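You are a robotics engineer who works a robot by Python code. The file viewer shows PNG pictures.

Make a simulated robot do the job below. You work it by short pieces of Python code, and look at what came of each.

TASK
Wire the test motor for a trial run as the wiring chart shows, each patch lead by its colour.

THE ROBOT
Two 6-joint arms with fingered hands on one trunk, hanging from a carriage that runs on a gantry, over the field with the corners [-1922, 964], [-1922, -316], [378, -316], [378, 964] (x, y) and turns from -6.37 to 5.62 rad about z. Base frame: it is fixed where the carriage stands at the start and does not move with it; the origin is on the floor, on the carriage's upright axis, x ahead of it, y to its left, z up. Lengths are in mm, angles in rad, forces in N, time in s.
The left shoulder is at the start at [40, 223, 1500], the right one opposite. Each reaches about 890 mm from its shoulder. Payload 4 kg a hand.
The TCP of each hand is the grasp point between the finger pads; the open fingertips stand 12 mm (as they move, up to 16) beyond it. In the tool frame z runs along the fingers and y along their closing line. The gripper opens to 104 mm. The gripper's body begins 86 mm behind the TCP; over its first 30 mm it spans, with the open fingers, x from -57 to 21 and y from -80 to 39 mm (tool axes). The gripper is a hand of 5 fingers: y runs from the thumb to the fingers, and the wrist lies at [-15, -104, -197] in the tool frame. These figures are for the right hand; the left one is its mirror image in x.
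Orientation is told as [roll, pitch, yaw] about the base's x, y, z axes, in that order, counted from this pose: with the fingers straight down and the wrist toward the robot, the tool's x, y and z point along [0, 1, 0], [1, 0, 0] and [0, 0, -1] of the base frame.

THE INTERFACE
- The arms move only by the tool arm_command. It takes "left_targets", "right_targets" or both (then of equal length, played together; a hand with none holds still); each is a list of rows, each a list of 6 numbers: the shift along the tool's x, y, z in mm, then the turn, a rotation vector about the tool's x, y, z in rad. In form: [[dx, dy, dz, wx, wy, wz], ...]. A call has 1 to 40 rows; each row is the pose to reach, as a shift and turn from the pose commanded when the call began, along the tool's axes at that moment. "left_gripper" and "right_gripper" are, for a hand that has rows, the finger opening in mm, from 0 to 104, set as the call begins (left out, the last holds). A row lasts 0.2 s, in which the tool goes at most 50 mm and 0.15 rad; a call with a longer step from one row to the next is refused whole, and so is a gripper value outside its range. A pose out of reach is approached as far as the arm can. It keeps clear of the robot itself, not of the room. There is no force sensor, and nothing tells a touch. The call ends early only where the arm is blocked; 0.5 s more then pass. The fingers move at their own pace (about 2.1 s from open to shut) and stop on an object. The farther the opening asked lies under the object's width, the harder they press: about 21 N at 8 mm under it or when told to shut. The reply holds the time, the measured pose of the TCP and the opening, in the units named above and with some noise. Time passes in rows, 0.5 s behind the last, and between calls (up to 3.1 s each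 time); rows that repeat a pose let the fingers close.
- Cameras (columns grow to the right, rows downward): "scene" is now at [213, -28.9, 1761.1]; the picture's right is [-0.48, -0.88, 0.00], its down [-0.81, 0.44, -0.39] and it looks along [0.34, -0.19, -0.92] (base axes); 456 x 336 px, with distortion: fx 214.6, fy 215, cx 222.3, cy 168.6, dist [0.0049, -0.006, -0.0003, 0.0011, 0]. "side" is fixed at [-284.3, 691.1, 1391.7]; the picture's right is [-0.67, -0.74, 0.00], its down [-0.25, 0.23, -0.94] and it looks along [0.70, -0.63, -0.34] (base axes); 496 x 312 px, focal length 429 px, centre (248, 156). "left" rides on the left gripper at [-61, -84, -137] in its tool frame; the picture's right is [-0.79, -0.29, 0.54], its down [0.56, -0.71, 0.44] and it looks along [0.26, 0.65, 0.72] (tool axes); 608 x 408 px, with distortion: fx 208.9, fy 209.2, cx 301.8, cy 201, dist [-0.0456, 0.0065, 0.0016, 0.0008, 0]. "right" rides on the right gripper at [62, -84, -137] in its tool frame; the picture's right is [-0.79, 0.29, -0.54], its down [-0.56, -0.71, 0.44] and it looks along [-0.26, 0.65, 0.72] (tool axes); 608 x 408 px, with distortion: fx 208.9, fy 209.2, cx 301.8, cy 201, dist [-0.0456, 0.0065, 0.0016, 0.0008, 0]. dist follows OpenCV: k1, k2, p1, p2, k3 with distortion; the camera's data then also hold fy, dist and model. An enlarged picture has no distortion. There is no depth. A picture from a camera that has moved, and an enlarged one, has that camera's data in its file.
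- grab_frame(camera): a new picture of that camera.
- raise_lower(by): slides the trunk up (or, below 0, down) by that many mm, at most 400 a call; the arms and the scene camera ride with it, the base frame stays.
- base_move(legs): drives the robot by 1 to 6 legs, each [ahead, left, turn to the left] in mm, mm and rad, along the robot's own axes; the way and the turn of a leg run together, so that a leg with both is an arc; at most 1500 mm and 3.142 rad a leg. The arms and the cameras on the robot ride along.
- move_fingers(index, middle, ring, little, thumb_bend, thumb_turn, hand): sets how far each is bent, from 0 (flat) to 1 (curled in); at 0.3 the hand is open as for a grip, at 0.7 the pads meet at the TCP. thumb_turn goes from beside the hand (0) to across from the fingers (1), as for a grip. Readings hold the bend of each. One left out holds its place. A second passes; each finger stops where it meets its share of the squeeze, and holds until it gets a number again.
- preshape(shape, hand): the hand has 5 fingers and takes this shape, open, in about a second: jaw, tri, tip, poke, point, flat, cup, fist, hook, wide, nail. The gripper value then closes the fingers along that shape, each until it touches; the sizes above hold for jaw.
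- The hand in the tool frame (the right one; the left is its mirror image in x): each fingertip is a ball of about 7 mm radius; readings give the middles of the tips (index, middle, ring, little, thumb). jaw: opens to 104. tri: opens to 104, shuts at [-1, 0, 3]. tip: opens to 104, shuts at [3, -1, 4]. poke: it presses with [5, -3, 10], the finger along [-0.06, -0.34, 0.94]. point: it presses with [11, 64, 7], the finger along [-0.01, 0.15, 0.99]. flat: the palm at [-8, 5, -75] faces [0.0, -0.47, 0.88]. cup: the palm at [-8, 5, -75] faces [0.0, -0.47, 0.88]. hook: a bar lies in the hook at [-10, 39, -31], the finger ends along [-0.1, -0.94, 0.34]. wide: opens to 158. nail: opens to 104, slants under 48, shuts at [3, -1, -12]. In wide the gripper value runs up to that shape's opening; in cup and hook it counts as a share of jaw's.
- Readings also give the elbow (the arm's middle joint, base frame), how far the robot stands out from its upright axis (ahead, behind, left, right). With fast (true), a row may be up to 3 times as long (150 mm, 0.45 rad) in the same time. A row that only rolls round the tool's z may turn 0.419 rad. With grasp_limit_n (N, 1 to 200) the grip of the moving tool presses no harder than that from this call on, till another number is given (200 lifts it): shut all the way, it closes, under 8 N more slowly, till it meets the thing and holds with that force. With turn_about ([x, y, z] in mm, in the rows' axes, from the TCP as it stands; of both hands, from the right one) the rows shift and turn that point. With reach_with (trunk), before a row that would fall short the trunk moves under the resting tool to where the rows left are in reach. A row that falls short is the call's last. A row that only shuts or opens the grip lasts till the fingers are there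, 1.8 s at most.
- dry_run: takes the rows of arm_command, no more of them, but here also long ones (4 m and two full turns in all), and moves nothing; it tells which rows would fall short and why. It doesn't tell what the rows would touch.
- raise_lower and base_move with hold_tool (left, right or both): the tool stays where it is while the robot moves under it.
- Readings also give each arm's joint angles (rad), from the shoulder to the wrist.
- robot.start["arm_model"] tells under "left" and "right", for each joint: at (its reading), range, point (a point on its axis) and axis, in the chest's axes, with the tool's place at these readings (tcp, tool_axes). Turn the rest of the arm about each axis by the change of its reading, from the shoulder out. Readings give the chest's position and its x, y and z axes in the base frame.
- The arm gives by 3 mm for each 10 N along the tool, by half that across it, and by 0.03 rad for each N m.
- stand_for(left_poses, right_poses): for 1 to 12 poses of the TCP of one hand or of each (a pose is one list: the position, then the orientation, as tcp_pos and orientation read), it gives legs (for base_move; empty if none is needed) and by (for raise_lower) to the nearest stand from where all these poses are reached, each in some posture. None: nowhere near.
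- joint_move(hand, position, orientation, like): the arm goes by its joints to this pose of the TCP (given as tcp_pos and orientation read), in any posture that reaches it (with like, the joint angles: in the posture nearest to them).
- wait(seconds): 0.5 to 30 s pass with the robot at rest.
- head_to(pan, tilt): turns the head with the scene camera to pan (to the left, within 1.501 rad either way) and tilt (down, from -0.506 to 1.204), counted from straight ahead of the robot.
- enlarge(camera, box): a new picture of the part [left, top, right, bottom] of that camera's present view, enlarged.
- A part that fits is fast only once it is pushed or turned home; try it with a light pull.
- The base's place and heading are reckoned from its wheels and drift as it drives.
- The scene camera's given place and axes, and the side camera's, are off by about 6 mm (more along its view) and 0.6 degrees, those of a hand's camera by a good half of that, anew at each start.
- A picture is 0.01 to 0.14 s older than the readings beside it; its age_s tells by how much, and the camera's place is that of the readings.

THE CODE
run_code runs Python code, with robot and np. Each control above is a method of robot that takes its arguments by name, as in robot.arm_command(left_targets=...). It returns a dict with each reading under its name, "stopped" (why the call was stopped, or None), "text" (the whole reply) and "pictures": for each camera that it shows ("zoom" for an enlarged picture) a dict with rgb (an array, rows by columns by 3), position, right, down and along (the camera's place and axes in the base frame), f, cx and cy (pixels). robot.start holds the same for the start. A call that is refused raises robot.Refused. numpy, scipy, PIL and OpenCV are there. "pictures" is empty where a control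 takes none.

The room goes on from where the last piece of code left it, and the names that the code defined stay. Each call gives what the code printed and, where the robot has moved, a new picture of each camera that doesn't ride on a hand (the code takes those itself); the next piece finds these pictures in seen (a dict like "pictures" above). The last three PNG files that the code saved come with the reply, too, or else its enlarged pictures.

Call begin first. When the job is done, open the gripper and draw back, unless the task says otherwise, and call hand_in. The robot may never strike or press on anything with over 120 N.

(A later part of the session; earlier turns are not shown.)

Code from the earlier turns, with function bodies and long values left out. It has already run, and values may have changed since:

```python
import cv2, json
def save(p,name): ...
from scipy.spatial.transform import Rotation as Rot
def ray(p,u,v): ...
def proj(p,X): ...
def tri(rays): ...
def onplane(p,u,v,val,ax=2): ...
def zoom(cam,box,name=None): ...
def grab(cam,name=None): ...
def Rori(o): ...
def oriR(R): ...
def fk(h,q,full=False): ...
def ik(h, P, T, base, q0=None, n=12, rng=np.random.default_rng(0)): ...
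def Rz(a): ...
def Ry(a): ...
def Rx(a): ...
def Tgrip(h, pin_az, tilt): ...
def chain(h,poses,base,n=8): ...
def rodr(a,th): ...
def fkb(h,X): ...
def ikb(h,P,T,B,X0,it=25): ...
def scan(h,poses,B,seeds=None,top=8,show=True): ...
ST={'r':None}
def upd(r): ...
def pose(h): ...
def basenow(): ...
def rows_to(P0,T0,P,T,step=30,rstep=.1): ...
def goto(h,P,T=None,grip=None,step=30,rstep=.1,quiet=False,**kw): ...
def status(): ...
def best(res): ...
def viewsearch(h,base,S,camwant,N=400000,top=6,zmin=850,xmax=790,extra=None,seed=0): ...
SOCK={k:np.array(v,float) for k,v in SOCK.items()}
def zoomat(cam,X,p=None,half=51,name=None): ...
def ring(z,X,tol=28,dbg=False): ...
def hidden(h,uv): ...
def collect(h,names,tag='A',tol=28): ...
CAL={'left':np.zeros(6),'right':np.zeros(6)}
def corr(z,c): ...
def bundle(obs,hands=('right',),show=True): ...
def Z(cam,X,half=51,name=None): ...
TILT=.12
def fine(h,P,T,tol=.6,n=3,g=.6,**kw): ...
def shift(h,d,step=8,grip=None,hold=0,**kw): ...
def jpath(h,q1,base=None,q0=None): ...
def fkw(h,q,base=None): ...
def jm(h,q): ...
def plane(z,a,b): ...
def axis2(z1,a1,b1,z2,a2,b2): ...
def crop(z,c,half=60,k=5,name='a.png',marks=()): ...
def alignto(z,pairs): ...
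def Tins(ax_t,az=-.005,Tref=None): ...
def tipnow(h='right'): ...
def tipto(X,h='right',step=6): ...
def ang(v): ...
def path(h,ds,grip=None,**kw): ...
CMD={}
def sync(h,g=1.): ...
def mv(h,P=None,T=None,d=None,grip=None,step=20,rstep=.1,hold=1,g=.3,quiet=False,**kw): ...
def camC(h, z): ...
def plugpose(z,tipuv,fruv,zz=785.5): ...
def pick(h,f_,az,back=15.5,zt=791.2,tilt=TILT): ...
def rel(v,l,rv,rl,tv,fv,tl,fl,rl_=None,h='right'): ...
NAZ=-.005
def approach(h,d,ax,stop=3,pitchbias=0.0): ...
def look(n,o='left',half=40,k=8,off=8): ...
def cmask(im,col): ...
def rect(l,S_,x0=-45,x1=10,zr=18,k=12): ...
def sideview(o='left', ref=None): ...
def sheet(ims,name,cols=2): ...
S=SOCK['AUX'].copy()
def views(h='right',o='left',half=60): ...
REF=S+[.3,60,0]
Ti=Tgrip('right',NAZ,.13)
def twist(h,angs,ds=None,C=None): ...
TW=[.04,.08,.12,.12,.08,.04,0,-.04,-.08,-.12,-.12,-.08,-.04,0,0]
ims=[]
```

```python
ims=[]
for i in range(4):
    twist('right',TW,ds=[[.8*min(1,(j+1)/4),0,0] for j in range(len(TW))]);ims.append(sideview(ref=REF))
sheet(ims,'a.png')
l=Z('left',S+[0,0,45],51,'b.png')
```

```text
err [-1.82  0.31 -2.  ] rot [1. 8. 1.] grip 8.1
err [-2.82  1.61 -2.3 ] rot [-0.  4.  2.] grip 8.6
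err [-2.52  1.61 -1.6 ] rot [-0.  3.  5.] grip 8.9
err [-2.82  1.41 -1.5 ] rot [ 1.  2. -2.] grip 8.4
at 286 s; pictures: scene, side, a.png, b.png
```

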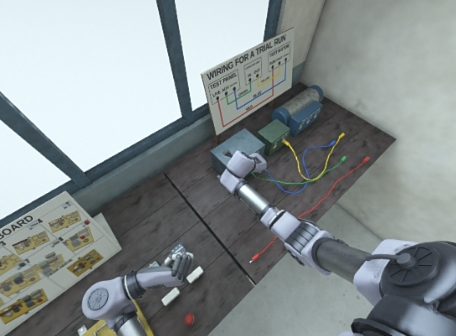

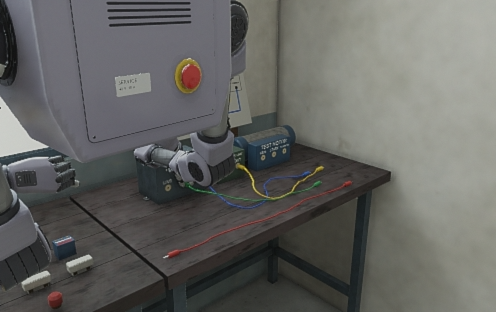

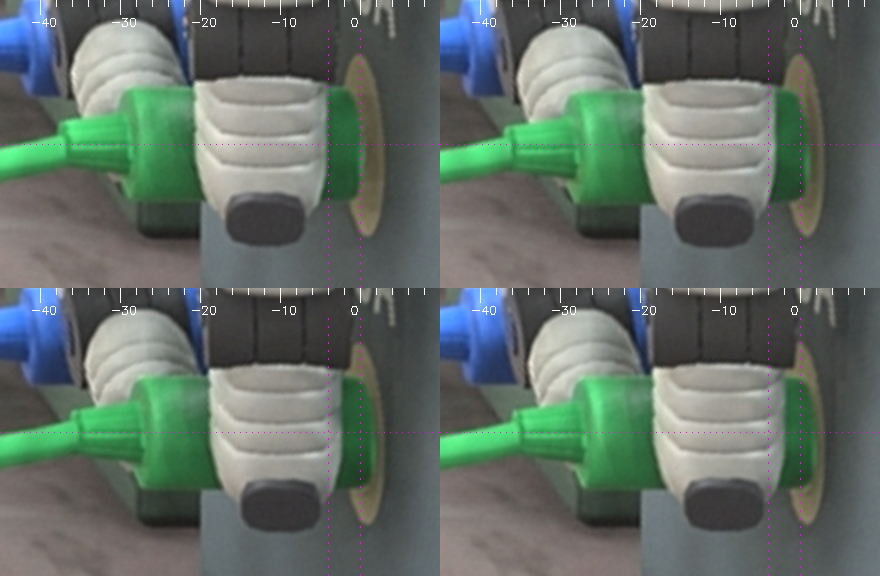

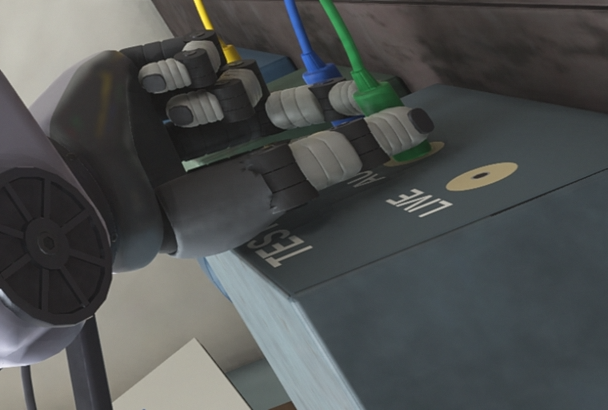

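```python
mv('right',d=[-2.5,0,-.8],step=2,g=0)
mv('right',grip=28,g=0,hold=6)
mv('right',d=[-8,0,35],step=8)
im0=sideview(ref=REF)
S=SOCK['AUX']+[-.3,-60,0]
Ti=Tgrip('right',NAZ,.15)
mv('right',S+[-24,0,35],Ti,step=12)
mv('right',S+[-22,0,2.8],step=6)
ims=[im0,sideview(ref=REF)]
v=camC('right',Z('right',S+[-22,0,0],60,'b.png'))
mv('right',grip=2,hold=6,g=0);print(ST['r']['right_fingertips']);ims.append(sideview(ref=REF))
mv('right',d=[3.5,0,1],step=1,hold=1,g=0)
def seat(h,n,adv=1.0,ims=None,o='left'):
    for i in range(n):
        twist(h,TW,ds=[[adv*min(1,(j+1)/6),0,0] for j in range(len(TW))])
        if ims is not None: ims.append(sideview(o,ref=REF))
seat('right',3,ims=ims)
sheet(ims,'a.png')
```

```text
right at [824.1 -35.6 833.9] err [-0.62  1.31 -0.5 ] rot [-1.  1.  1.] grip 7.8 q [ 0.24  0.24  0.    1.25 -0.42 -1.42  1.71]
right at [823.3 -36.7 835.4] err [-1.42  0.21  1.  ] rot [ 1. -0. -5.] grip 30.9 q [ 0.24  0.24  0.    1.25 -0.42 -1.42  1.71]
right at [815.3 -37.4 869.5] err [-1.42 -0.49  0.1 ] rot [ 1. -1. -3.] grip 30.3 q [ 0.21  0.27  0.    1.4  -0.39 -1.53  1.67]
right at [815.8 -95.9 865.3] err [ 1.63  0.54 -1.17] rot [-1.  3.  1.] grip 30.3 q [ 0.19  0.39  0.    1.34 -0.27 -1.45  1.68]
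right at [816.5 -97.3 834.5] err [ 0.33 -0.86  0.23] rot [-3.  2.  1.] grip 30.3 q [ 0.21  0.37  0.    1.22 -0.3  -1.35  1.71]
right at [816.5 -97.  834.7] err [ 0.23 -0.3   0.36] rot [-2.  1.  0.] grip 9.7 q [ 0.21  0.37  0.    1.23 -0.3  -1.35  1.71]
[[6.0, 9.5, 2.7], [-10.3, 9.9, 2.9], [-27.1, -6.0, -64.2], [-42.2, -7.3, -69.7], [-0.6, -13.0, 1.5]]
right at [817.  -97.4 835. ] err [-2.77 -0.7  -0.34] rot [-2.  2.  0.] grip 9.2 q [ 0.22  0.37  0.    1.22 -0.3  -1.35  1.71]
err [-1.77 -1.2   0.36] rot [-2.  6. -5.] grip 8.2
err [-2.97 -0.2   0.06] rot [ 3.  2. -2.] grip 8.2
err [-2.67  0.6  -0.94] rot [-1. -1.  3.] grip 8.1
at 307 s; pictures: scene, side, b.png, a.png
```

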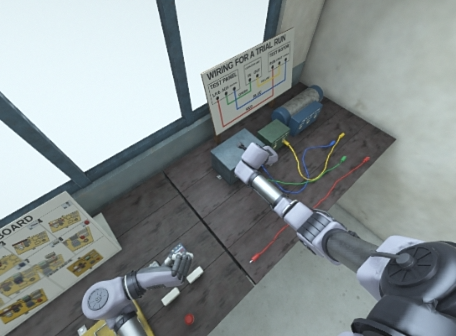

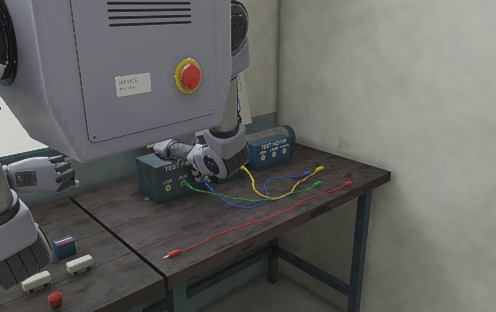

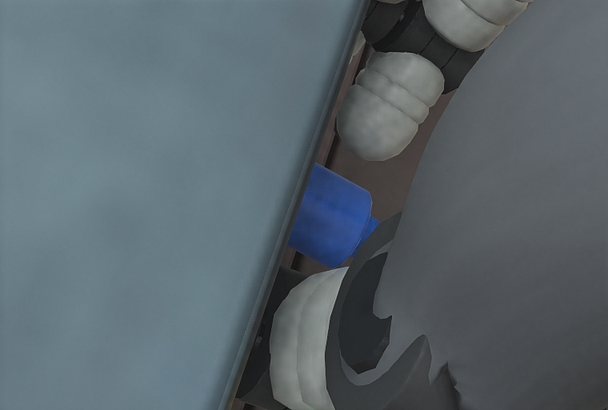

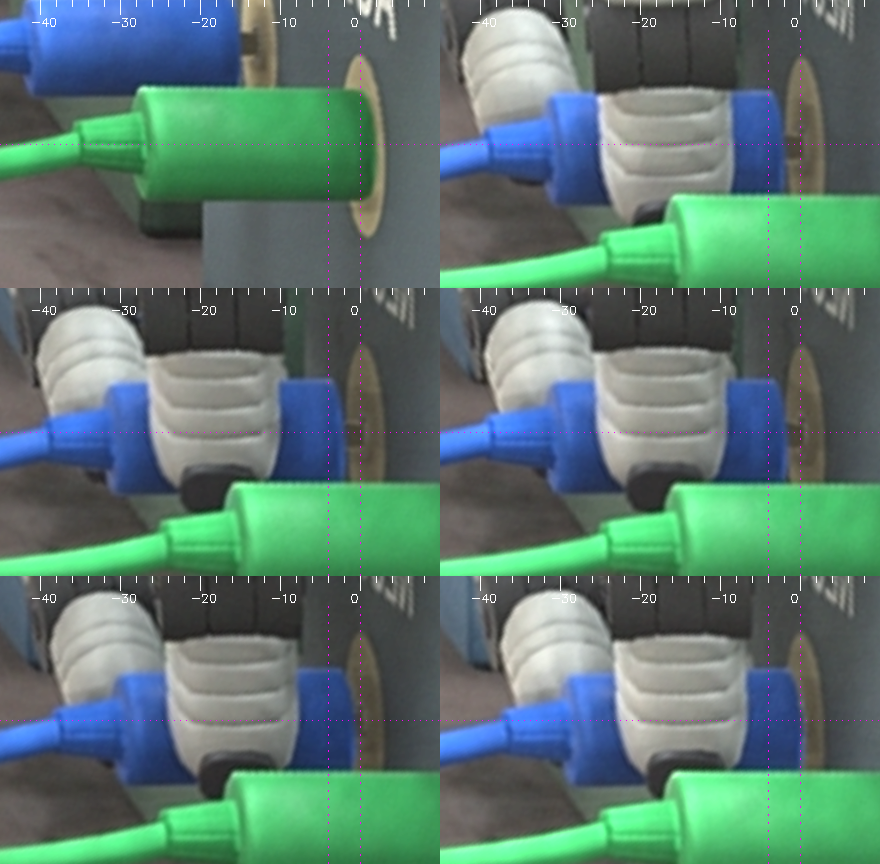

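```python
ims=[]
seat('right',4,adv=.8,ims=ims)
sheet(ims,'a.png')
```

```text
err [-1.17 -0.   -0.74] rot [1. 0. 3.] grip 7.7
err [-2.87 -0.1   0.56] rot [ 1. -1.  3.] grip 7.5
err [-2.27 -0.1  -0.04] rot [-3. -1.  3.] grip 7.4
err [-2.67 -0.3  -0.14] rot [-3. -1.  0.] grip 7.4
at 320 s; pictures: scene, side, a.png
```

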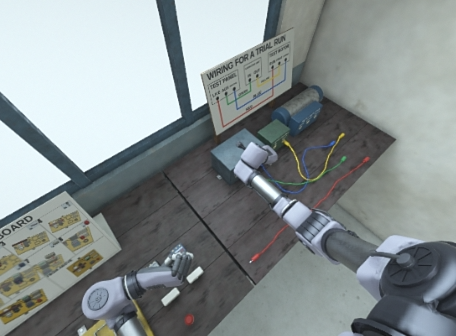

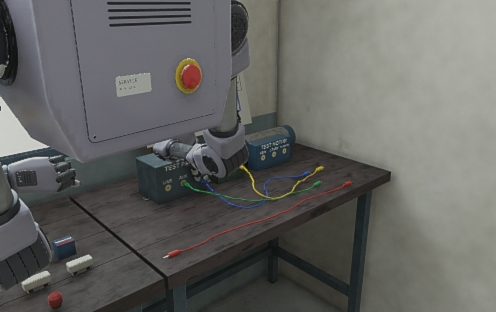

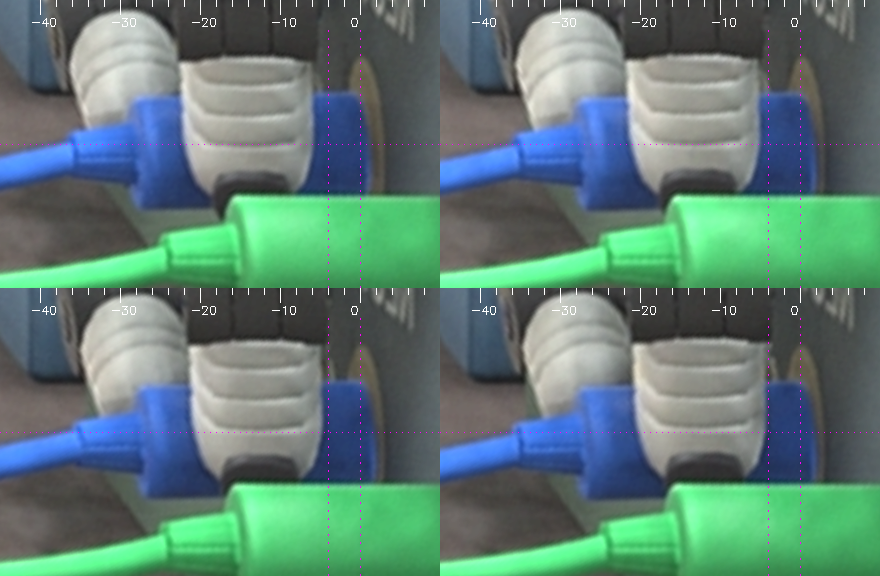

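```python
mv('right',d=[-1,0,1.2],step=1,g=0,hold=2)
mv('right',d=[-1.5,0,0],step=2,g=0)
mv('right',grip=28,g=0,hold=6)
mv('right',d=[-8,0,40],step=8)
im0=sideview(ref=REF);sheet([im0],'b.png',1)
mv('right',[740,-40,910],Tgrip('right',.2,TILT),step=20)
mv('right',[620,100,900],Tgrip('right',1.2,TILT),step=25)
p=camC('right',corr(grab('right','a.png'),CAL['right']));print(proj(p,[554,190,785.5]))
```

```text
right at [823.  -96.7 835.6] err [-1.97 -0.   -0.94] rot [-1. -3.  0.] grip 7.4 q [ 0.23  0.36  0.    1.2  -0.3  -1.34  1.71]
right at [822.9 -96.6 835.7] err [-0.57  0.1  -0.84] rot [ 0. -4.  5.] grip 7.2 q [ 0.23  0.36  0.    1.21 -0.3  -1.34  1.71]
right at [823.9 -96.  837.8] err [0.43 0.7  1.26] rot [ 0. -6. -1.] grip 26.8 q [ 0.23  0.36  0.    1.2  -0.3  -1.34  1.71]
right at [815.9 -98.9 877.2] err [ 0.43 -2.2   0.66] rot [ 0. -6.  1.] grip 27.4 q [ 0.19  0.41  0.    1.38 -0.25 -1.47  1.67]
right at [740.2 -41.2 910.8] err [ 0.2 -1.2  0.8] rot [-4. -1. -2.] grip 27.4 q [-0.09  0.41  0.    1.85 -0.24 -1.61  1.55]
right at [619.4 100.5 901.4] err [-0.6  0.5  1.4] rot [-2.  2. -4.] grip 27.4 q [-0.65  0.28  0.    2.33 -0.12 -1.09  0.77]
[161.48 342.1 ]
at 330 s; pictures: scene, side, b.png, a.png
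```

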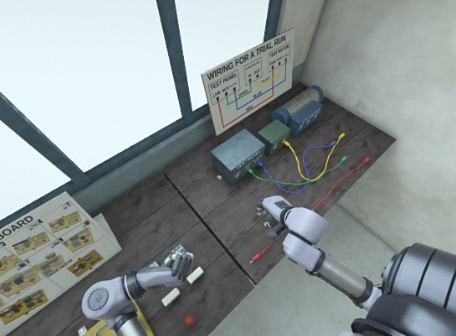

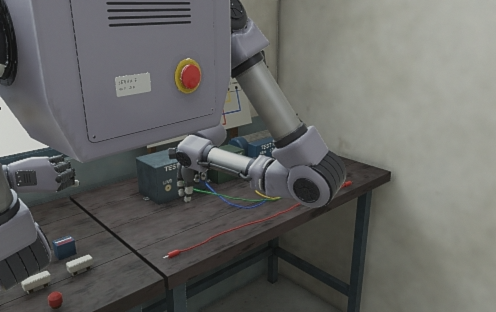

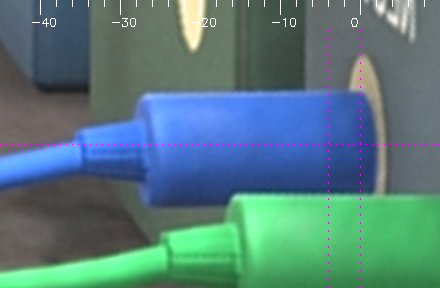

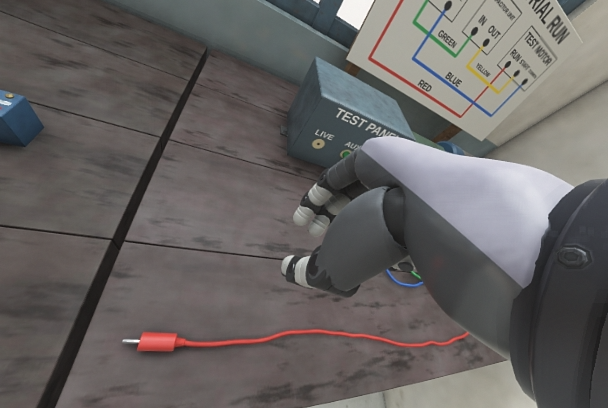

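```python
X=onplane(p,158,342,785.5);print(X)
Tg=Tgrip('right',np.pi/2,TILT)
mv('right',X+[0,0,60],Tg,grip=30)
mv('right',X+[0,0,25],Tg,step=10)
v1=camC('right',Z('right',X,60,'a.png'))
```

```text
[554.14 192.81 785.5 ]
right at [553.7 195.2 844.9] err [-0.44  2.39 -0.6 ] rot [8. 2. 5.] grip 29.1 q [-0.76 -0.11  0.    2.29  0.04 -0.87  0.02]
right at [555.  192.8 810.7] err [ 0.86 -0.01  0.2 ] rot [8. 2. 3.] grip 29.1 q [-0.74 -0.08  0.    2.17  0.05 -0.77  0.04]
at 333 s; pictures: scene, side, a.png
```

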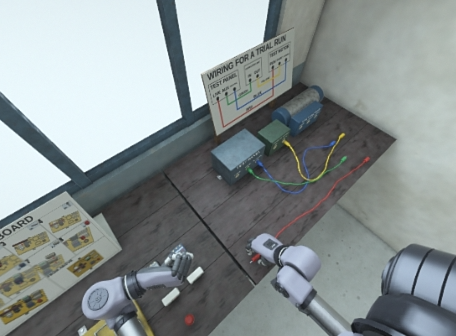

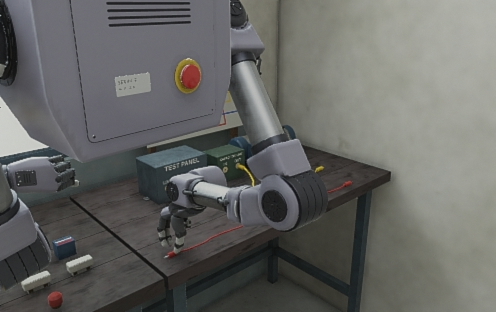

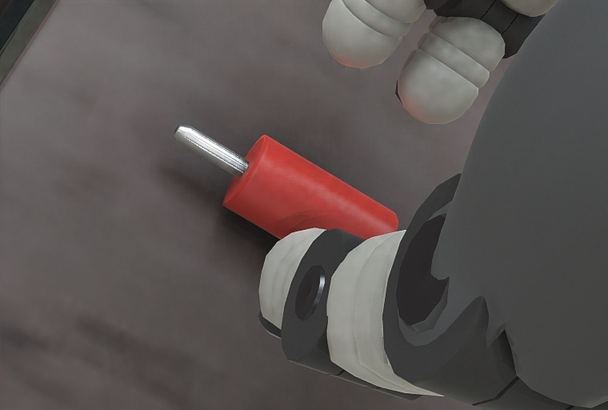

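```python
f_,az=plugpose(v1,(177,130),(244,170))
v2=pick('right',f_,az,back=17,tilt=.13,zt=790.8)
mv('right',[630,165,870],Tgrip('right',1.1,TILT),step=12)
Ti=Tgrip('right',-.03,.13)
mv('right',[730,80,865],Tgrip('right',.3,.13),step=12,rstep=.08)
S=SOCK['AUX']+[.3,60,0]
mv('right',S+[-72,0,5],Ti,step=10)
upd(robot.wait(seconds=.5))
v2,l1,rv,rl=views()
```

```text
tip [553.96 219.07 785.5 ] front [553.24 205.36 785.5 ] len 13.72461662993271 az 1.5185268115670665
right at [550.9 189.  801.6] err [-1.45  0.61  0.8 ] rot [-4.  2. -2.] grip 29.1 q [-0.75 -0.09  0.    2.13 -0.01 -0.72  0.11]
right at [553.8 188.2 793. ] err [ 1.45 -0.19  2.2 ] rot [-4. -1.  2.] grip 30.2 q [-0.74 -0.08  0.    2.09 -0.01 -0.7   0.12]
right at [553.9 188.  793.2] err [ 1.55 -0.39  2.4 ] rot [-3. -2. -1.] grip 8.6 q [-0.74 -0.08  0.    2.09 -0.01 -0.7   0.12]
[[6.0, 11.2, 3.7], [-9.9, 11.8, 2.5], [-27.4, -4.3, -65.5], [-42.3, -8.4, -70.2], [-0.4, -11.7, 2.6]]
right at [553.7 188.5 816.2] err [1.35 0.11 0.4 ] rot [-3.  1.  1.] grip 7.6 q [-0.76 -0.09  0.    2.18 -0.01 -0.77  0.11]
right at [629.5 164.9 869. ] err [-0.5 -0.1 -1. ] rot [ 2. -2. -0.] grip 9.0 q [-0.53 -0.18  0.    2.2  -0.36 -1.04  0.55]
right at [729.6  79.  865.7] err [-0.4 -1.   0.7] rot [1. 0. 5.] grip 8.9 q [-0.11  0.    0.    1.81 -0.61 -1.45  1.4 ]
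right at [767.5  23.6 836.2] err [ 0.73  0.04 -0.27] rot [-1.  2.  2.] grip 8.9 q [ 0.07  0.12  0.    1.5  -0.54 -1.54  1.74]
own ring (np.float64(1.4259721650704262), array([144.13, 118.66]), array([838.77,  22.56, 830.46]), array([22.01, 23.76])) 
other ring (np.float64(5.255354966013986), array([350.25, 279.15]), array([838.77,  18.59, 829.77]), array([22.24, 23.28])) pred [351.58 283.21] tip pred [385.82 250.01] [277.   173.19]
at 347 s; pictures: scene, side, a.png, b.png, c.png
```

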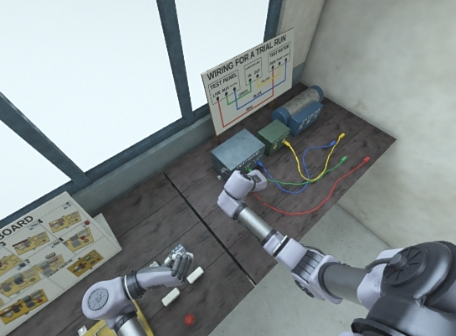

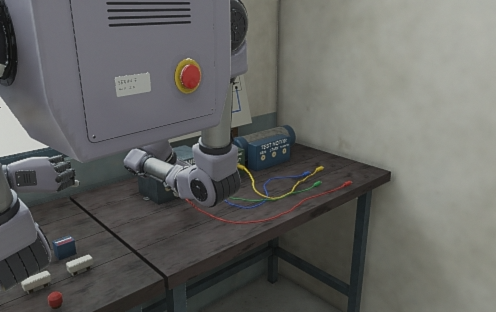

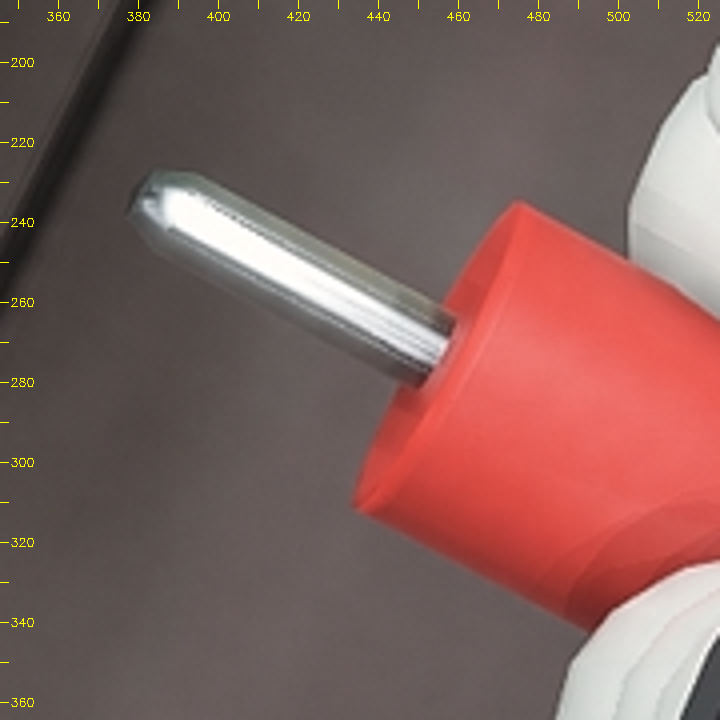

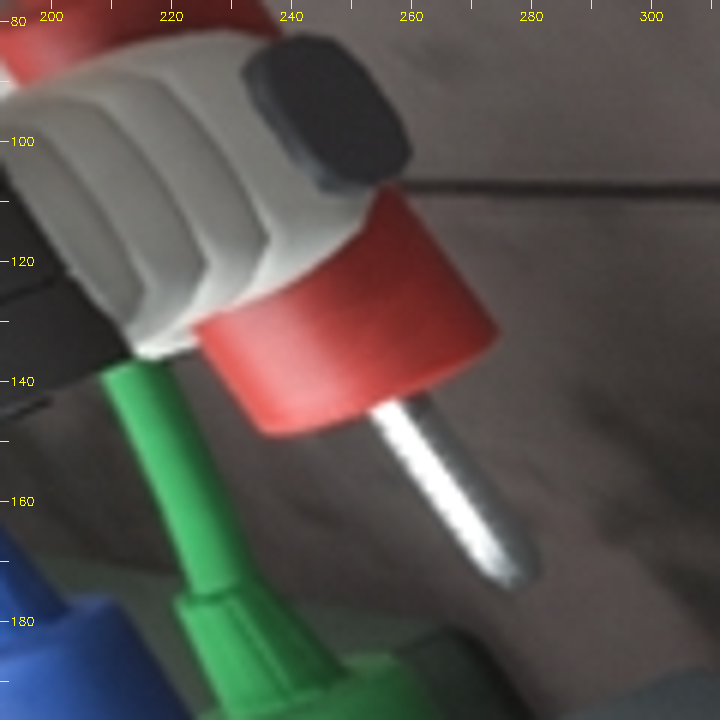

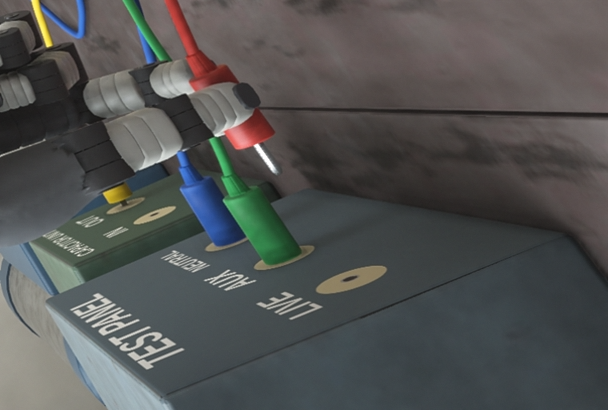

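```python
d,ax=rel(v2,l1,rv,rl,(381,234),(454.5,273.5),(278,174),(255,140.5),(213.5,81))
LC={}
def fixcam(l,rl,o='left'):
    q,_=alignto(l,[(rl[1],S)]);LC['cam']={k:q[k] for k in('position','right','down','along')}
    p=grab(o);p.update(LC['cam']);u,v=proj(p,S-[15,0,0]);LC['box']=[round(u-51),round(v-34),round(u+51),round(v+34)];LC['o']=o
def sideview(o=None,ref=None,flip=False):
    l=zoom(LC['o'],LC['box']);l.update(LC['cam'])
    im,xs,zs=rect(l,S,k=8);im=np.clip(im.astype(float)*1.5,0,255).astype(np.uint8)
    for x in range(-40,10,2):
        X=int((x-xs[0])*8);cv2.line(im,(X,0),(X,14 if x%10==0 else 6),(255,255,255),1)
        if x%10==0:cv2.putText(im,str(x),(X-10,26),0,.4,(255,255,255),1)
    for x in (0,-27.5): 
        X=int((x-xs[0])*8)
        for y in range(30,im.shape[0],8): im[y:y+2,X]=(255,0,255)
    im[im.shape[0]//2,::6]=(255,0,255)
    return im
fixcam(l1,rl)
approach('right',d,ax,pitchbias=-.015)
sheet([sideview()],'a.png',1)
```

```text
align res [[0.0, 0.0]]
align res [[-0.0, 0.0]]
hole-tip [39.86  0.52 -0.1 ] [0.0, 0.0] len 13.333859180782992 [0.1, 0.1] axis [0.999, -0.043, -0.021] tip in tool [31.03 -0.41  8.9 ]
align res [[0.0, 0.0]]
right at [787.4  22.4 837.7] err [ 0.58 -0.58  1.61] rot [-0.  2. -1.] grip 8.9 q [ 0.12  0.12  0.    1.45 -0.54 -1.5   1.71]
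right at [802.7  22.1 835.7] err [-1.12 -0.79 -0.39] rot [-1.  1. -3.] grip 8.9 q [ 0.17  0.12  0.    1.38 -0.54 -1.49  1.72]
at 349 s; pictures: scene, side, a.png
```

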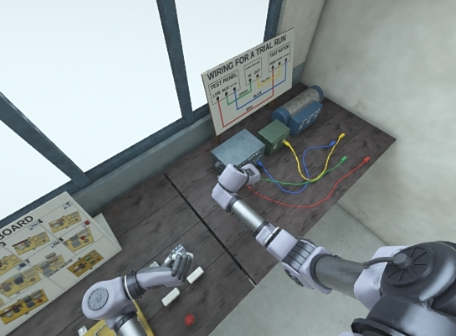

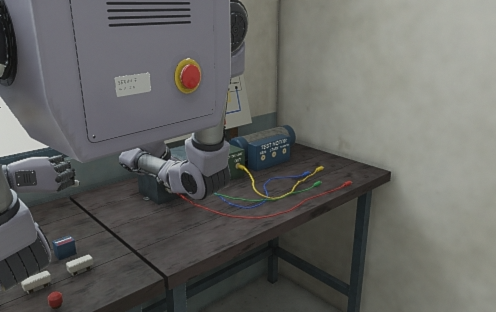

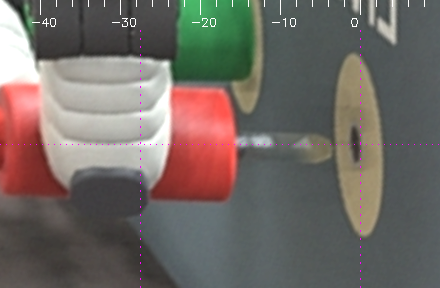

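```python
ims=[]
mv('right',d=[1,0,.4],g=0,hold=0,quiet=True)
mv('right',d=[7,0,0],step=1.5,g=0,hold=2);ims.append(sideview())
if CMD['right'][0][0]-pose('right')[0][0]<3.8:
    mv('right',d=[4,0,.4],step=1.5,g=0,hold=2);ims.append(sideview())
    seat('right',4,adv=1.5,ims=ims)
sheet(ims,'a.png')
```

```text
right at [810.2  22.8 836.7] err [-1.62 -0.09  0.21] rot [ 1.  5. -2.] grip 9.1 q [ 0.19  0.12  0.    1.35 -0.54 -1.48  1.72]
right at [814.8  23.  836.3] err [-1.02  0.11 -0.59] rot [ 1.  5. -2.] grip 9.0 q [ 0.2   0.12  0.    1.33 -0.54 -1.48  1.72]
err [-2.42 -0.59 -0.09] rot [ 1. -2. -5.] grip 8.6
err [-3.92  0.11  0.21] rot [ 2. -1. -4.] grip 8.8
err [-2.82  0.01  0.81] rot [ 1.  2. -3.] grip 8.4
err [-1.62  0.01  2.41] rot [-1.  2. -4.] grip 9.9
at 366 s; pictures: scene, side, a.png
```

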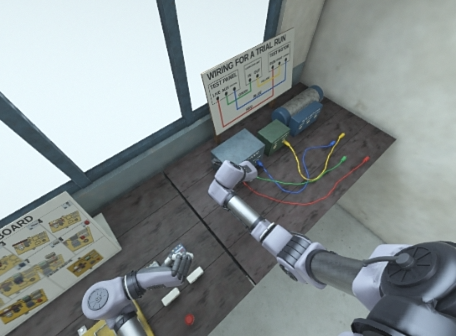

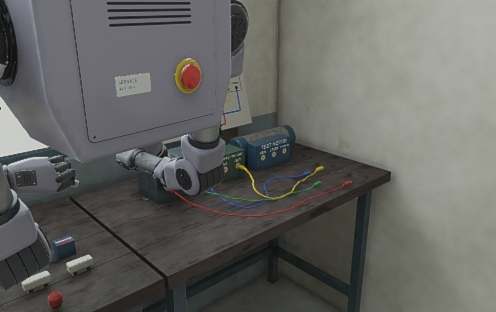

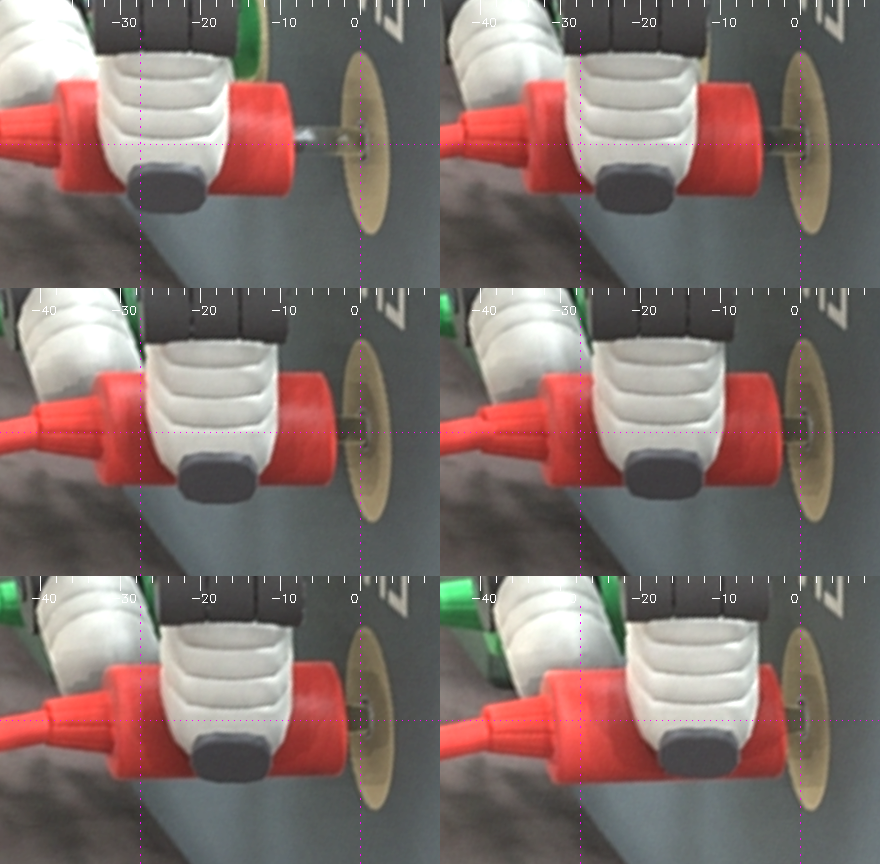

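```python
ims=[]
mv('right',d=[-1.5,0,0],step=2,g=0)
mv('right',grip=26,g=0,hold=6);sync('right',.3)
Ti=Tgrip('right',NAZ,.15)
mv('right',S+[-21.5,-.2,2.6],Ti,step=3);ims.append(sideview())
mv('right',grip=2,hold=6,g=0);print(ST['r']['right_fingertips']);ims.append(sideview())
mv('right',d=[3.5,0,1.2],step=1,hold=1,g=0)
seat('right',4,adv=.9,ims=ims)
sheet(ims,'a.png')
```

```text
right at [820.   23.  839.2] err [-0.32  0.11  2.31] rot [ 1. -3. -2.] grip 9.8 q [ 0.22  0.12  0.    1.32 -0.54 -1.47  1.72]
right at [820.4  22.9 838.8] err [0.08 0.01 1.91] rot [ 1. -3. -2.] grip 26.5 q [ 0.22  0.12  0.    1.32 -0.54 -1.47  1.72]
right at [816.1  24.7 834.3] err [-1.17  1.34  0.23] rot [-1.  0.  3.] grip 26.5 q [ 0.2   0.12  0.    1.33 -0.55 -1.46  1.74]
right at [817.3  23.2 834.2] err [ 0.38 -0.56  0.06] rot [-1.  0.  2.] grip 7.8 q [ 0.2   0.12  0.    1.33 -0.55 -1.46  1.74]
[[5.7, 9.8, 4.0], [-9.7, 9.8, 3.6], [-27.7, -5.3, -65.2], [-43.1, -6.8, -69.4], [-0.7, -12.8, 2.3]]
right at [817.8  23.  834.2] err [-2.62 -0.76 -1.14] rot [1. 5. 2.] grip 7.7 q [ 0.21  0.12  0.    1.32 -0.55 -1.46  1.74]
err [-3.42 -0.06 -0.14] rot [ 2.  4. -4.] grip 8.1
err [-2.42 -0.26 -0.94] rot [-2.  5.  2.] grip 7.9
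err [-3.22  0.24 -1.24] rot [2. 5. 1.] grip 7.8
err [-3.42 -0.16 -1.64] rot [1. 3. 1.] grip 7.8
at 386 s; pictures: scene, side, a.png
```

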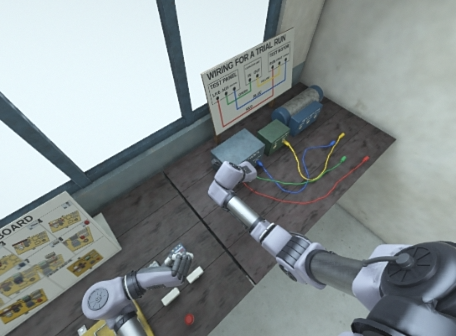

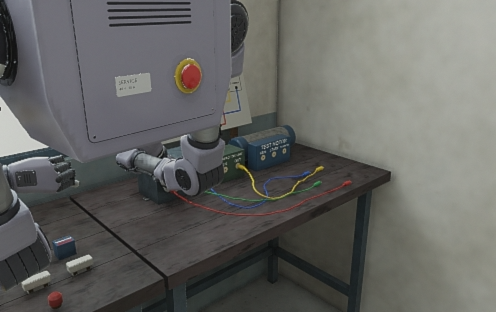

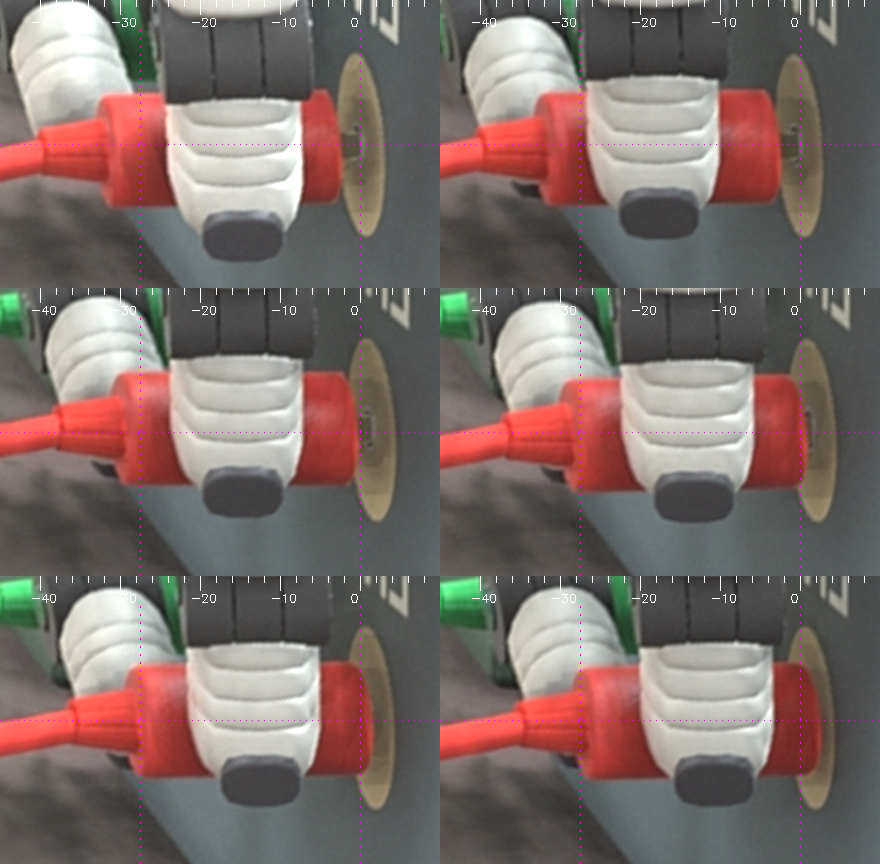

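```python
ims=[]
seat('right',3,adv=.7,ims=ims)
mv('right',d=[-3,0,0],step=2,g=0)
mv('right',grip=28,g=0,hold=6)
mv('right',d=[-8,0,40],step=8);ims.append(sideview())
sheet(ims,'a.png')
mv('right',[750,0,900],Tgrip('right',0,.15),step=15)
v=Z('right',SOCK['AUX']+[-10,0,0],90,'b.png')
```

```text
err [-2.72  0.24  0.56] rot [1. 3. 1.] grip 7.4
err [-2.42 -0.26  0.76] rot [-1.  1. -0.] grip 7.3
err [-2.72 -0.26  1.16] rot [-3.  1. -0.] grip 7.3
right at [821.9  23.7 836.4] err [-1.22 -0.06  1.06] rot [-3. -2.  1.] grip 7.3 q [ 0.22  0.11  0.    1.31 -0.55 -1.46  1.74]
right at [822.5  23.1 835. ] err [-0.62 -0.66 -0.34] rot [-1. -2. -1.] grip 29.4 q [ 0.22  0.12  0.    1.3  -0.55 -1.46  1.75]
right at [815.8  23.1 874.6] err [ 0.68 -0.66 -0.74] rot [ 0. -3. -0.] grip 29.4 q [ 0.2   0.13  0.    1.46 -0.53 -1.57  1.68]
right at [750.3   0.4 900.5] err [0.3 0.4 0.5] rot [ 3. -0. -2.] grip 29.4 q [ 0.01  0.22  0.    1.76 -0.44 -1.69  1.65]
at 402 s; pictures: scene, side, a.png, b.png
```

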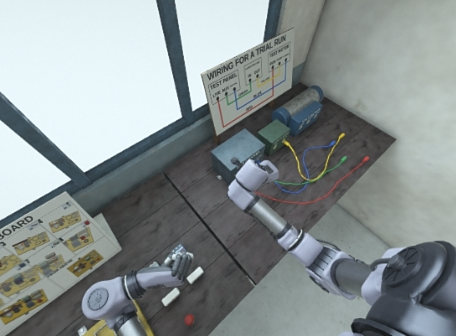

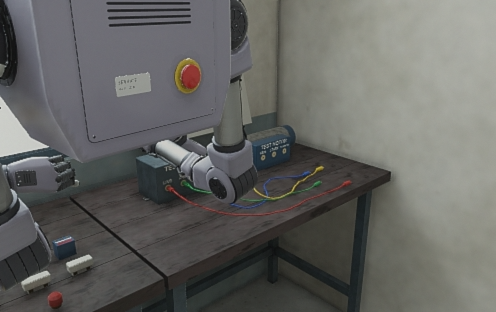

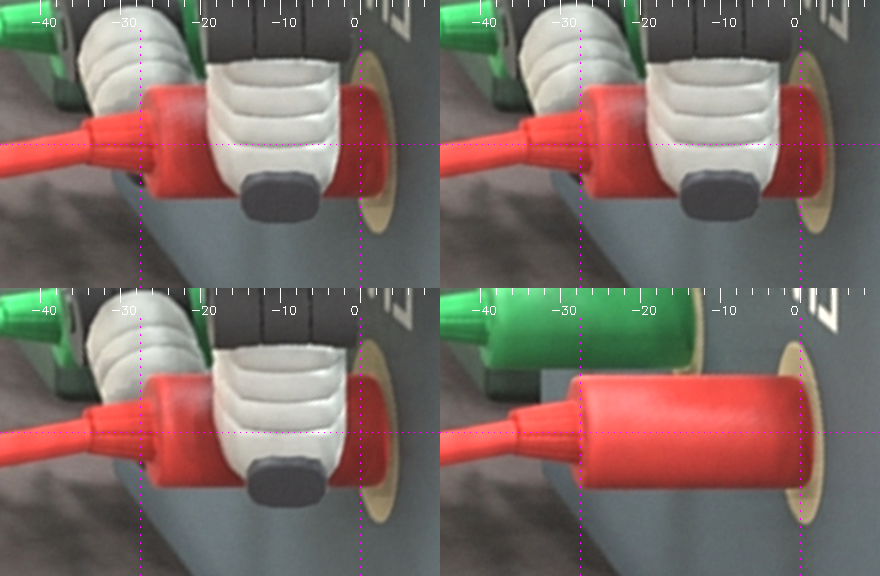

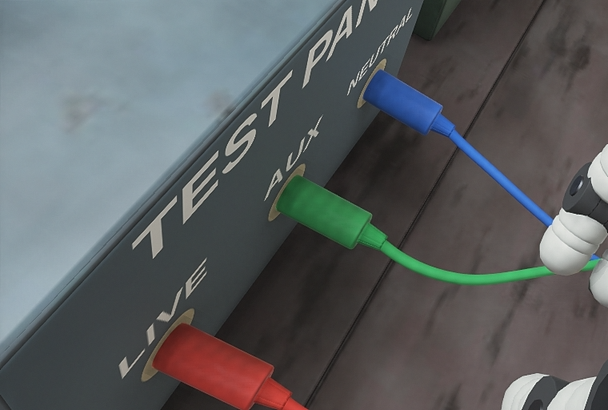

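```python
mv('right',[660,-200,960],Tgrip('right',0,.15),step=25)
upd(robot.wait(seconds=.5))
v=camC('right',Z('right',[650,-480,785],70,'a.png'))
s1=zoom('side',[220,130,380,230],'b.png')
mv('right',[720,-60,960],Tgrip('right',0,.15),step=25)
h1=zoom('scene',[270,105,390,215],'c.png')
```

```text
right at [ 677.7 -159.2  948.1] err [ 17.7  40.8 -11.9] rot [ 1. -2. -4.] grip 29.7 q [-0.68  1.3   0.    2.01  0.41 -1.39  2.42]
t: 404.1
left_tcp_pos: [686.1, 361.0, 1019.5]
left_orientation: [1.484, -0.052, -2.721]
left_grip_width: 0.0
left_shape: fist
left_bend: [0.99, 1.0, 1.0, 1.0, 0.85, 0.85]
left_fingertips: [[-7.0, -4.9, -57.3], [10.1, -6.4, -57.7], [25.9, -10.3, -63.0], [42.2, -11.6, -67.1], [-20.5, 18.1, -19.3]]
left_joint angles: [0.119, -0.199, 0.0, 1.398, -1.824, 1.859, 0.03]
left_elbow: [394.3, 574.0, 1029.1]

Traceback (most recent call last):
  File "code71", line 2, in <module>
    mv('right',[660,-200,960],Tgrip('right',0,.15),step=25)
    ~~^^^^^^^^^^^^^^^^^^^^^^^^^^^^^^^^^^^^^^^^^^^^^^^^^^^^^
  File "code41", line 20, in mv
    sync(h);print(r['text'][:400]);raise RuntimeError('fell short')
                                   ^^^^^^^^^^^^^^^^^^^^^^^^^^^^^^^^
RuntimeError: fell short
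at 404 s; pictures: scene, side
```

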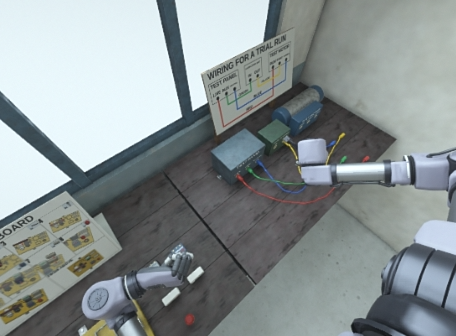

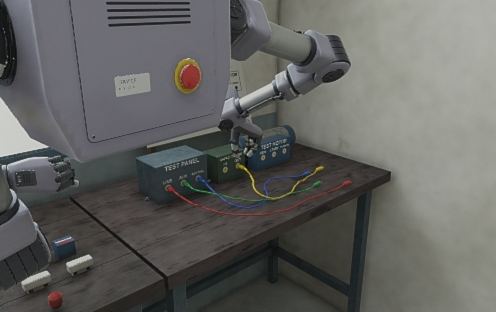

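```python
print(ST['r']['text'][-700:])
v=camC('right',Z('right',[680,-480,785],70,'a.png'))
s1=zoom('side',[220,130,380,230],'b.png')
mv('right',[720,-60,950],Tgrip('right',0,.15),step=25)
h1=zoom('scene',[270,105,390,215],'c.png')
```

```text
7.0, 20.7, 3.8], [-9.4, 20.2, 4.6], [-26.2, -6.8, -54.6], [-41.6, -10.0, -62.0], [0.4, -22.1, 3.1]]
right_joint angles: [-0.677, 1.3, 0.0, 2.007, 0.41, -1.393, 2.417]
right_elbow: [357.6, -139.8, 1270.6]
right hand out of reach, approached as far as the arm can: row 9 (row 9: the arm can't take that pose from this posture; short by 25.0 mm and 0.0 rad)
right joints allow a turn about the tool's z of: [0.698, 0.0]
trunk travel left (down, up): [-533.0, 267.0]
robot x, y, heading: [296.8, 410.6, 0.095]
stands out: [467.0, 94.0, 288.0, 659.0]
chest position: [299.3, 408.8, 1361.3]
chest axes: [[0.9956, 0.0937, 0.0], [-0.0937, 0.9956, -0.0002], [0.0, 0.0002, 1.0]]
head pan, tilt: [-0.799, 1.002]
right at [720.7 -59.9 948.8] err [ 0.7  0.1 -1.2] rot [1. 1. 4.] grip 29.7 q [-0.11  0.52  0.    1.96 -0.15 -1.8   1.74]
at 406 s; pictures: scene, side, a.png, b.png, c.png
```

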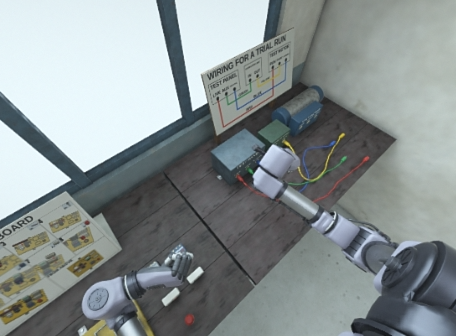

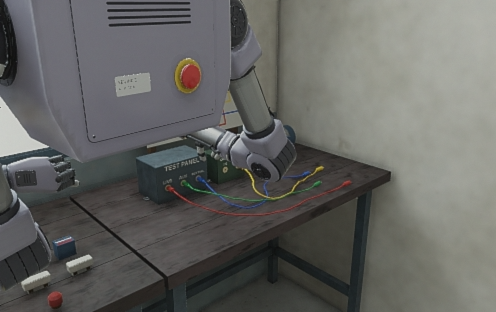

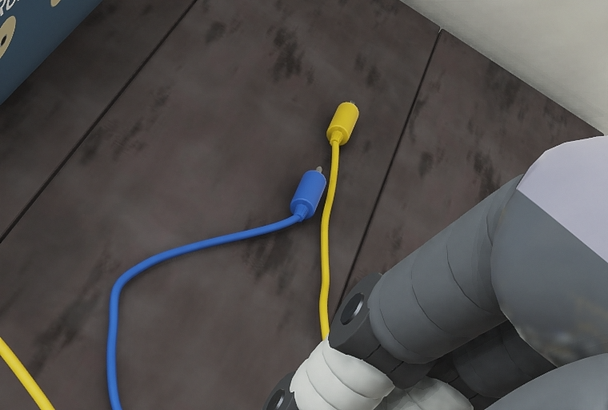

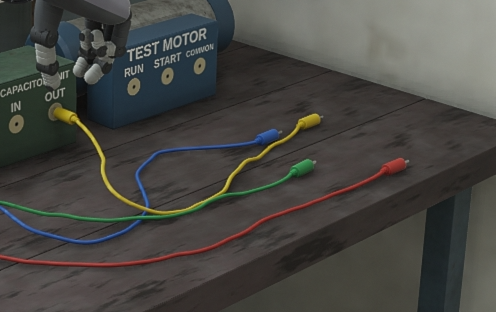

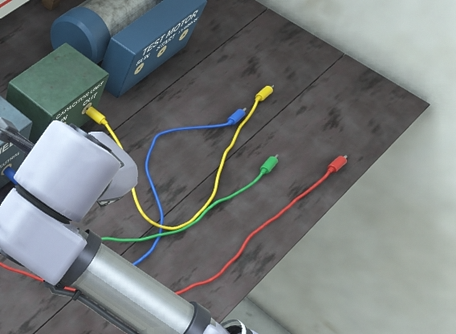

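```python
print('blue',onplane(v,308,194,785.5),onplane(v,320,168,785.5),'yellow',onplane(v,343,122,785.5),onplane(v,354,102,785.5),'ycable',onplane(v,330,192,780.5))
for n,a in dict(b=(237,116),y=(264,94),g=(270,164),r=(339,163)).items(): print(n,onplane(h1,*a,785.5))
PL={'blue':(703,-472),'yellow':(690,-560),'green':(610,-470),'red':(522,-525)}
G3=[(x,y,z,hd) for x in (200,290,370) for y in (-310,-230,-150,-70,10,90,170) for z in (1250,1330,1410,1490) for hd in (-1.5,-1.2,-.9,-.6,-.3,0,.3,.6,.9,1.2)]
sA=np.array([[0,.5,1.2,0,-1.5,2.5],[0,.5,1.2,.8,-1.5,2.]]);sB=np.array([[0,.8,1.2,-2,1.5,0],[0,.5,1.2,2.6,1.5,-.3]])
for k,(x,y) in PL.items():
    az=-np.pi/2-(.3 if k=='blue' else .1)
    ps=[((x,y,791),Tgrip('right',az,.13)),((x,y,860),Tgrip('right',az,.13))]
    print(k,'A');scan('right',ps,G3,seeds=sA,top=4)
    print(k,'B');scan('right',ps,G3,seeds=sB,top=4)
```

```text
blue [ 682.12 -492.31  785.5 ] [ 681.96 -519.84  785.5 ] yellow [ 680.63 -574.68  785.5 ] [ 679.4  -601.57  785.5 ] ycable [ 670.18 -511.85  780.5 ]
b [ 678.21 -499.64  785.5 ]
y [ 676.32 -576.07  785.5 ]
g [ 587.54 -455.49  785.5 ]
r [ 517.6 -540.5  785.5]
blue A
none
blue B
[ 370.  -310.  1490.     0.9] m0.56 ymin-649 [-0.43  0.55  1.08 -1.98  1.31  0.66] [-0.59  0.69  1.39 -1.86  1.33  0.85] elb [ 664. -649. 1252.]
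[ 290.  -310.  1410.     0.9] m0.54 ymin-662 [-0.44  0.77  1.21 -1.79  1.43  0.75] [-0.61  0.97  1.46 -1.59  1.37  0.9 ] elb [ 658. -662. 1234.]
[ 370.  -150.  1490.     0.6] m0.52 ymin-565 [-0.26  0.63  0.84 -2.11  1.43  0.31] [-0.46  0.78  1.19 -1.94  1.49  0.5 ] elb [ 598. -556. 1256.]
[ 290.  -310.  1490.     0.9] m0.51 ymin-619 [-0.22  0.6   0.81 -1.97  1.39  0.52] [-0.41  0.74  1.16 -1.82  1.44  0.73] elb [ 625. -619. 1245.]
yellow A
[ 370.   10. 1410.    0.] m0.01 ymin-532 [ 0.55  0.41  0.37  0.1  -1.59  2.91] [ 0.31  0.5   0.99  0.26 -1.98  2.99] elb [ 530. -377. 1131.]
yellow B
[ 290.  -310.  1490.     0.9] m0.51 ymin-655 [-0.36  0.66  0.81 -1.97  1.36  0.29] [-0.58  0.82  1.16 -1.79  1.38  0.48] elb [ 623. -655. 1278.]
[ 370.  -230.  1490.     0.6] m0.49 ymin-642 [-0.31  0.62  0.94 -2.23  1.45  0.23] [-0.49  0.77  1.26 -2.06  1.52  0.41] elb [ 590. -640. 1258.]
[ 200.  -310.  1410.     0.9] m0.48 ymin-655 [-0.32  0.86  0.87 -1.85  1.53  0.32] [-0.57  1.06  1.16 -1.58  1.48  0.47] elb [ 594. -655. 1252.]
[ 370.  -230.  1410.     0.6] m0.45 ymin-686 [-0.52  0.8   1.31 -2.03  1.52  0.43] [-0.7   1.02  1.55 -1.8   1.46  0.59] elb [ 618. -686. 1253.]
green A
[ 370.  170. 1410.    0.] m0.04 ymin-442 [ 0.33  0.56  0.55  0.26 -1.59  2.83] [ 0.09  0.69  1.08  0.48 -1.9   2.96] elb [ 464. -272. 1148.]
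[ 370.   -70.  1410.    -0.6] m0.02 ymin-442 [ 0.48 -0.28  0.61 -0.53 -1.73  2.98] [ 0.38 -0.32  0.98 -0.62 -1.97  2.83] elb [ 463. -271. 1119.]
[ 370.    90.  1410.    -0.3] m0.02 ymin-442 [ 0.52  0.2   0.57 -0.14 -1.68  2.86] [ 0.39  0.23  1.01 -0.11 -1.99  2.82] elb [ 468. -256. 1112.]
green B
[ 290.  -310.  1490.     0.9] m0.57 ymin-642 [-0.42  0.51  1.14 -2.14  1.39  0.59] [-0.57  0.65  1.45 -2.01  1.44  0.77] elb [ 576. -642. 1242.]
[ 200.  -230.  1490.     0.9] m0.49 ymin-567 [-0.31  0.66  0.79 -1.99  1.38  0.29] [-0.54  0.82  1.14 -1.81  1.41  0.49] elb [ 537. -567. 1272.]
[ 200.  -310.  1490.     0.9] m0.49 ymin-611 [-0.21  0.58  0.86 -2.11  1.45  0.44] [-0.38  0.72  1.2  -1.96  1.52  0.63] elb [ 535. -611. 1238.]
[ 370.    90.  1410.     0.3] m0.48 ymin-472 [-0.4   0.91  0.92 -2.13  1.47 -0.13] [-0.67  1.14  1.18 -1.83  1.44  0.02] elb [ 504. -429. 1279.]
red A
[ 370.    10.  1490.    -0.3] m0.10 ymin-497 [ 0.33  0.2   0.56 -0.11 -1.49  2.9 ] [ 0.15  0.24  1.08 -0.05 -1.83  2.88] elb [ 394. -316. 1164.]
[ 290.   -70.  1410.    -0.6] m0.06 ymin-497 [ 0.58 -0.19  0.47 -0.47 -1.67  2.94] [ 0.46 -0.22  0.91 -0.54 -1.94  2.79] elb [ 384. -313. 1122.]
[ 370.    10.  1410.    -0.6] m0.06 ymin-497 [ 0.46 -0.02  0.7  -0.4  -1.7   2.76] [ 0.37 -0.02  1.06 -0.43 -1.95  2.64] elb [ 408. -278. 1101.]
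[ 370.    10.  1330.    -0.9] m0.04 ymin-497 [ 0.63 -0.27  0.61 -0.66 -1.77  2.64] [ 0.58 -0.3   0.91 -0.74 -1.97  2.49] elb [ 428. -257. 1072.]
red B
[ 200.  -150.  1490.     0.6] m0.54 ymin-587 [-0.32  0.67  0.84 -2.17  1.4   0.12] [-0.54  0.83  1.18 -1.99  1.46  0.31] elb [ 426. -573. 1275.]
[ 290.  -230.  1490.     0.6] m0.49 ymin-649 [-0.51  0.53  1.21 -2.28  1.41  0.4 ] [-0.66  0.68  1.5  -2.15  1.46  0.57] elb [ 454. -649. 1260.]
[ 370.   -70.  1490.     0.3] m0.48 ymin-569 [-0.48  0.65  1.05 -2.34  1.37  0.05] [-0.67  0.82  1.36 -2.17  1.42  0.22] elb [ 432. -548. 1288.]
[ 370.    10.  1490.     0.3] m0.47 ymin-524 [-0.42  0.73  0.78 -2.25  1.27 -0.17] [-0.68  0.9   1.14 -2.04  1.32  0.01] elb [ 448. -482. 1306.]
at 406 s; pictures: none, as the robot has not moved
```

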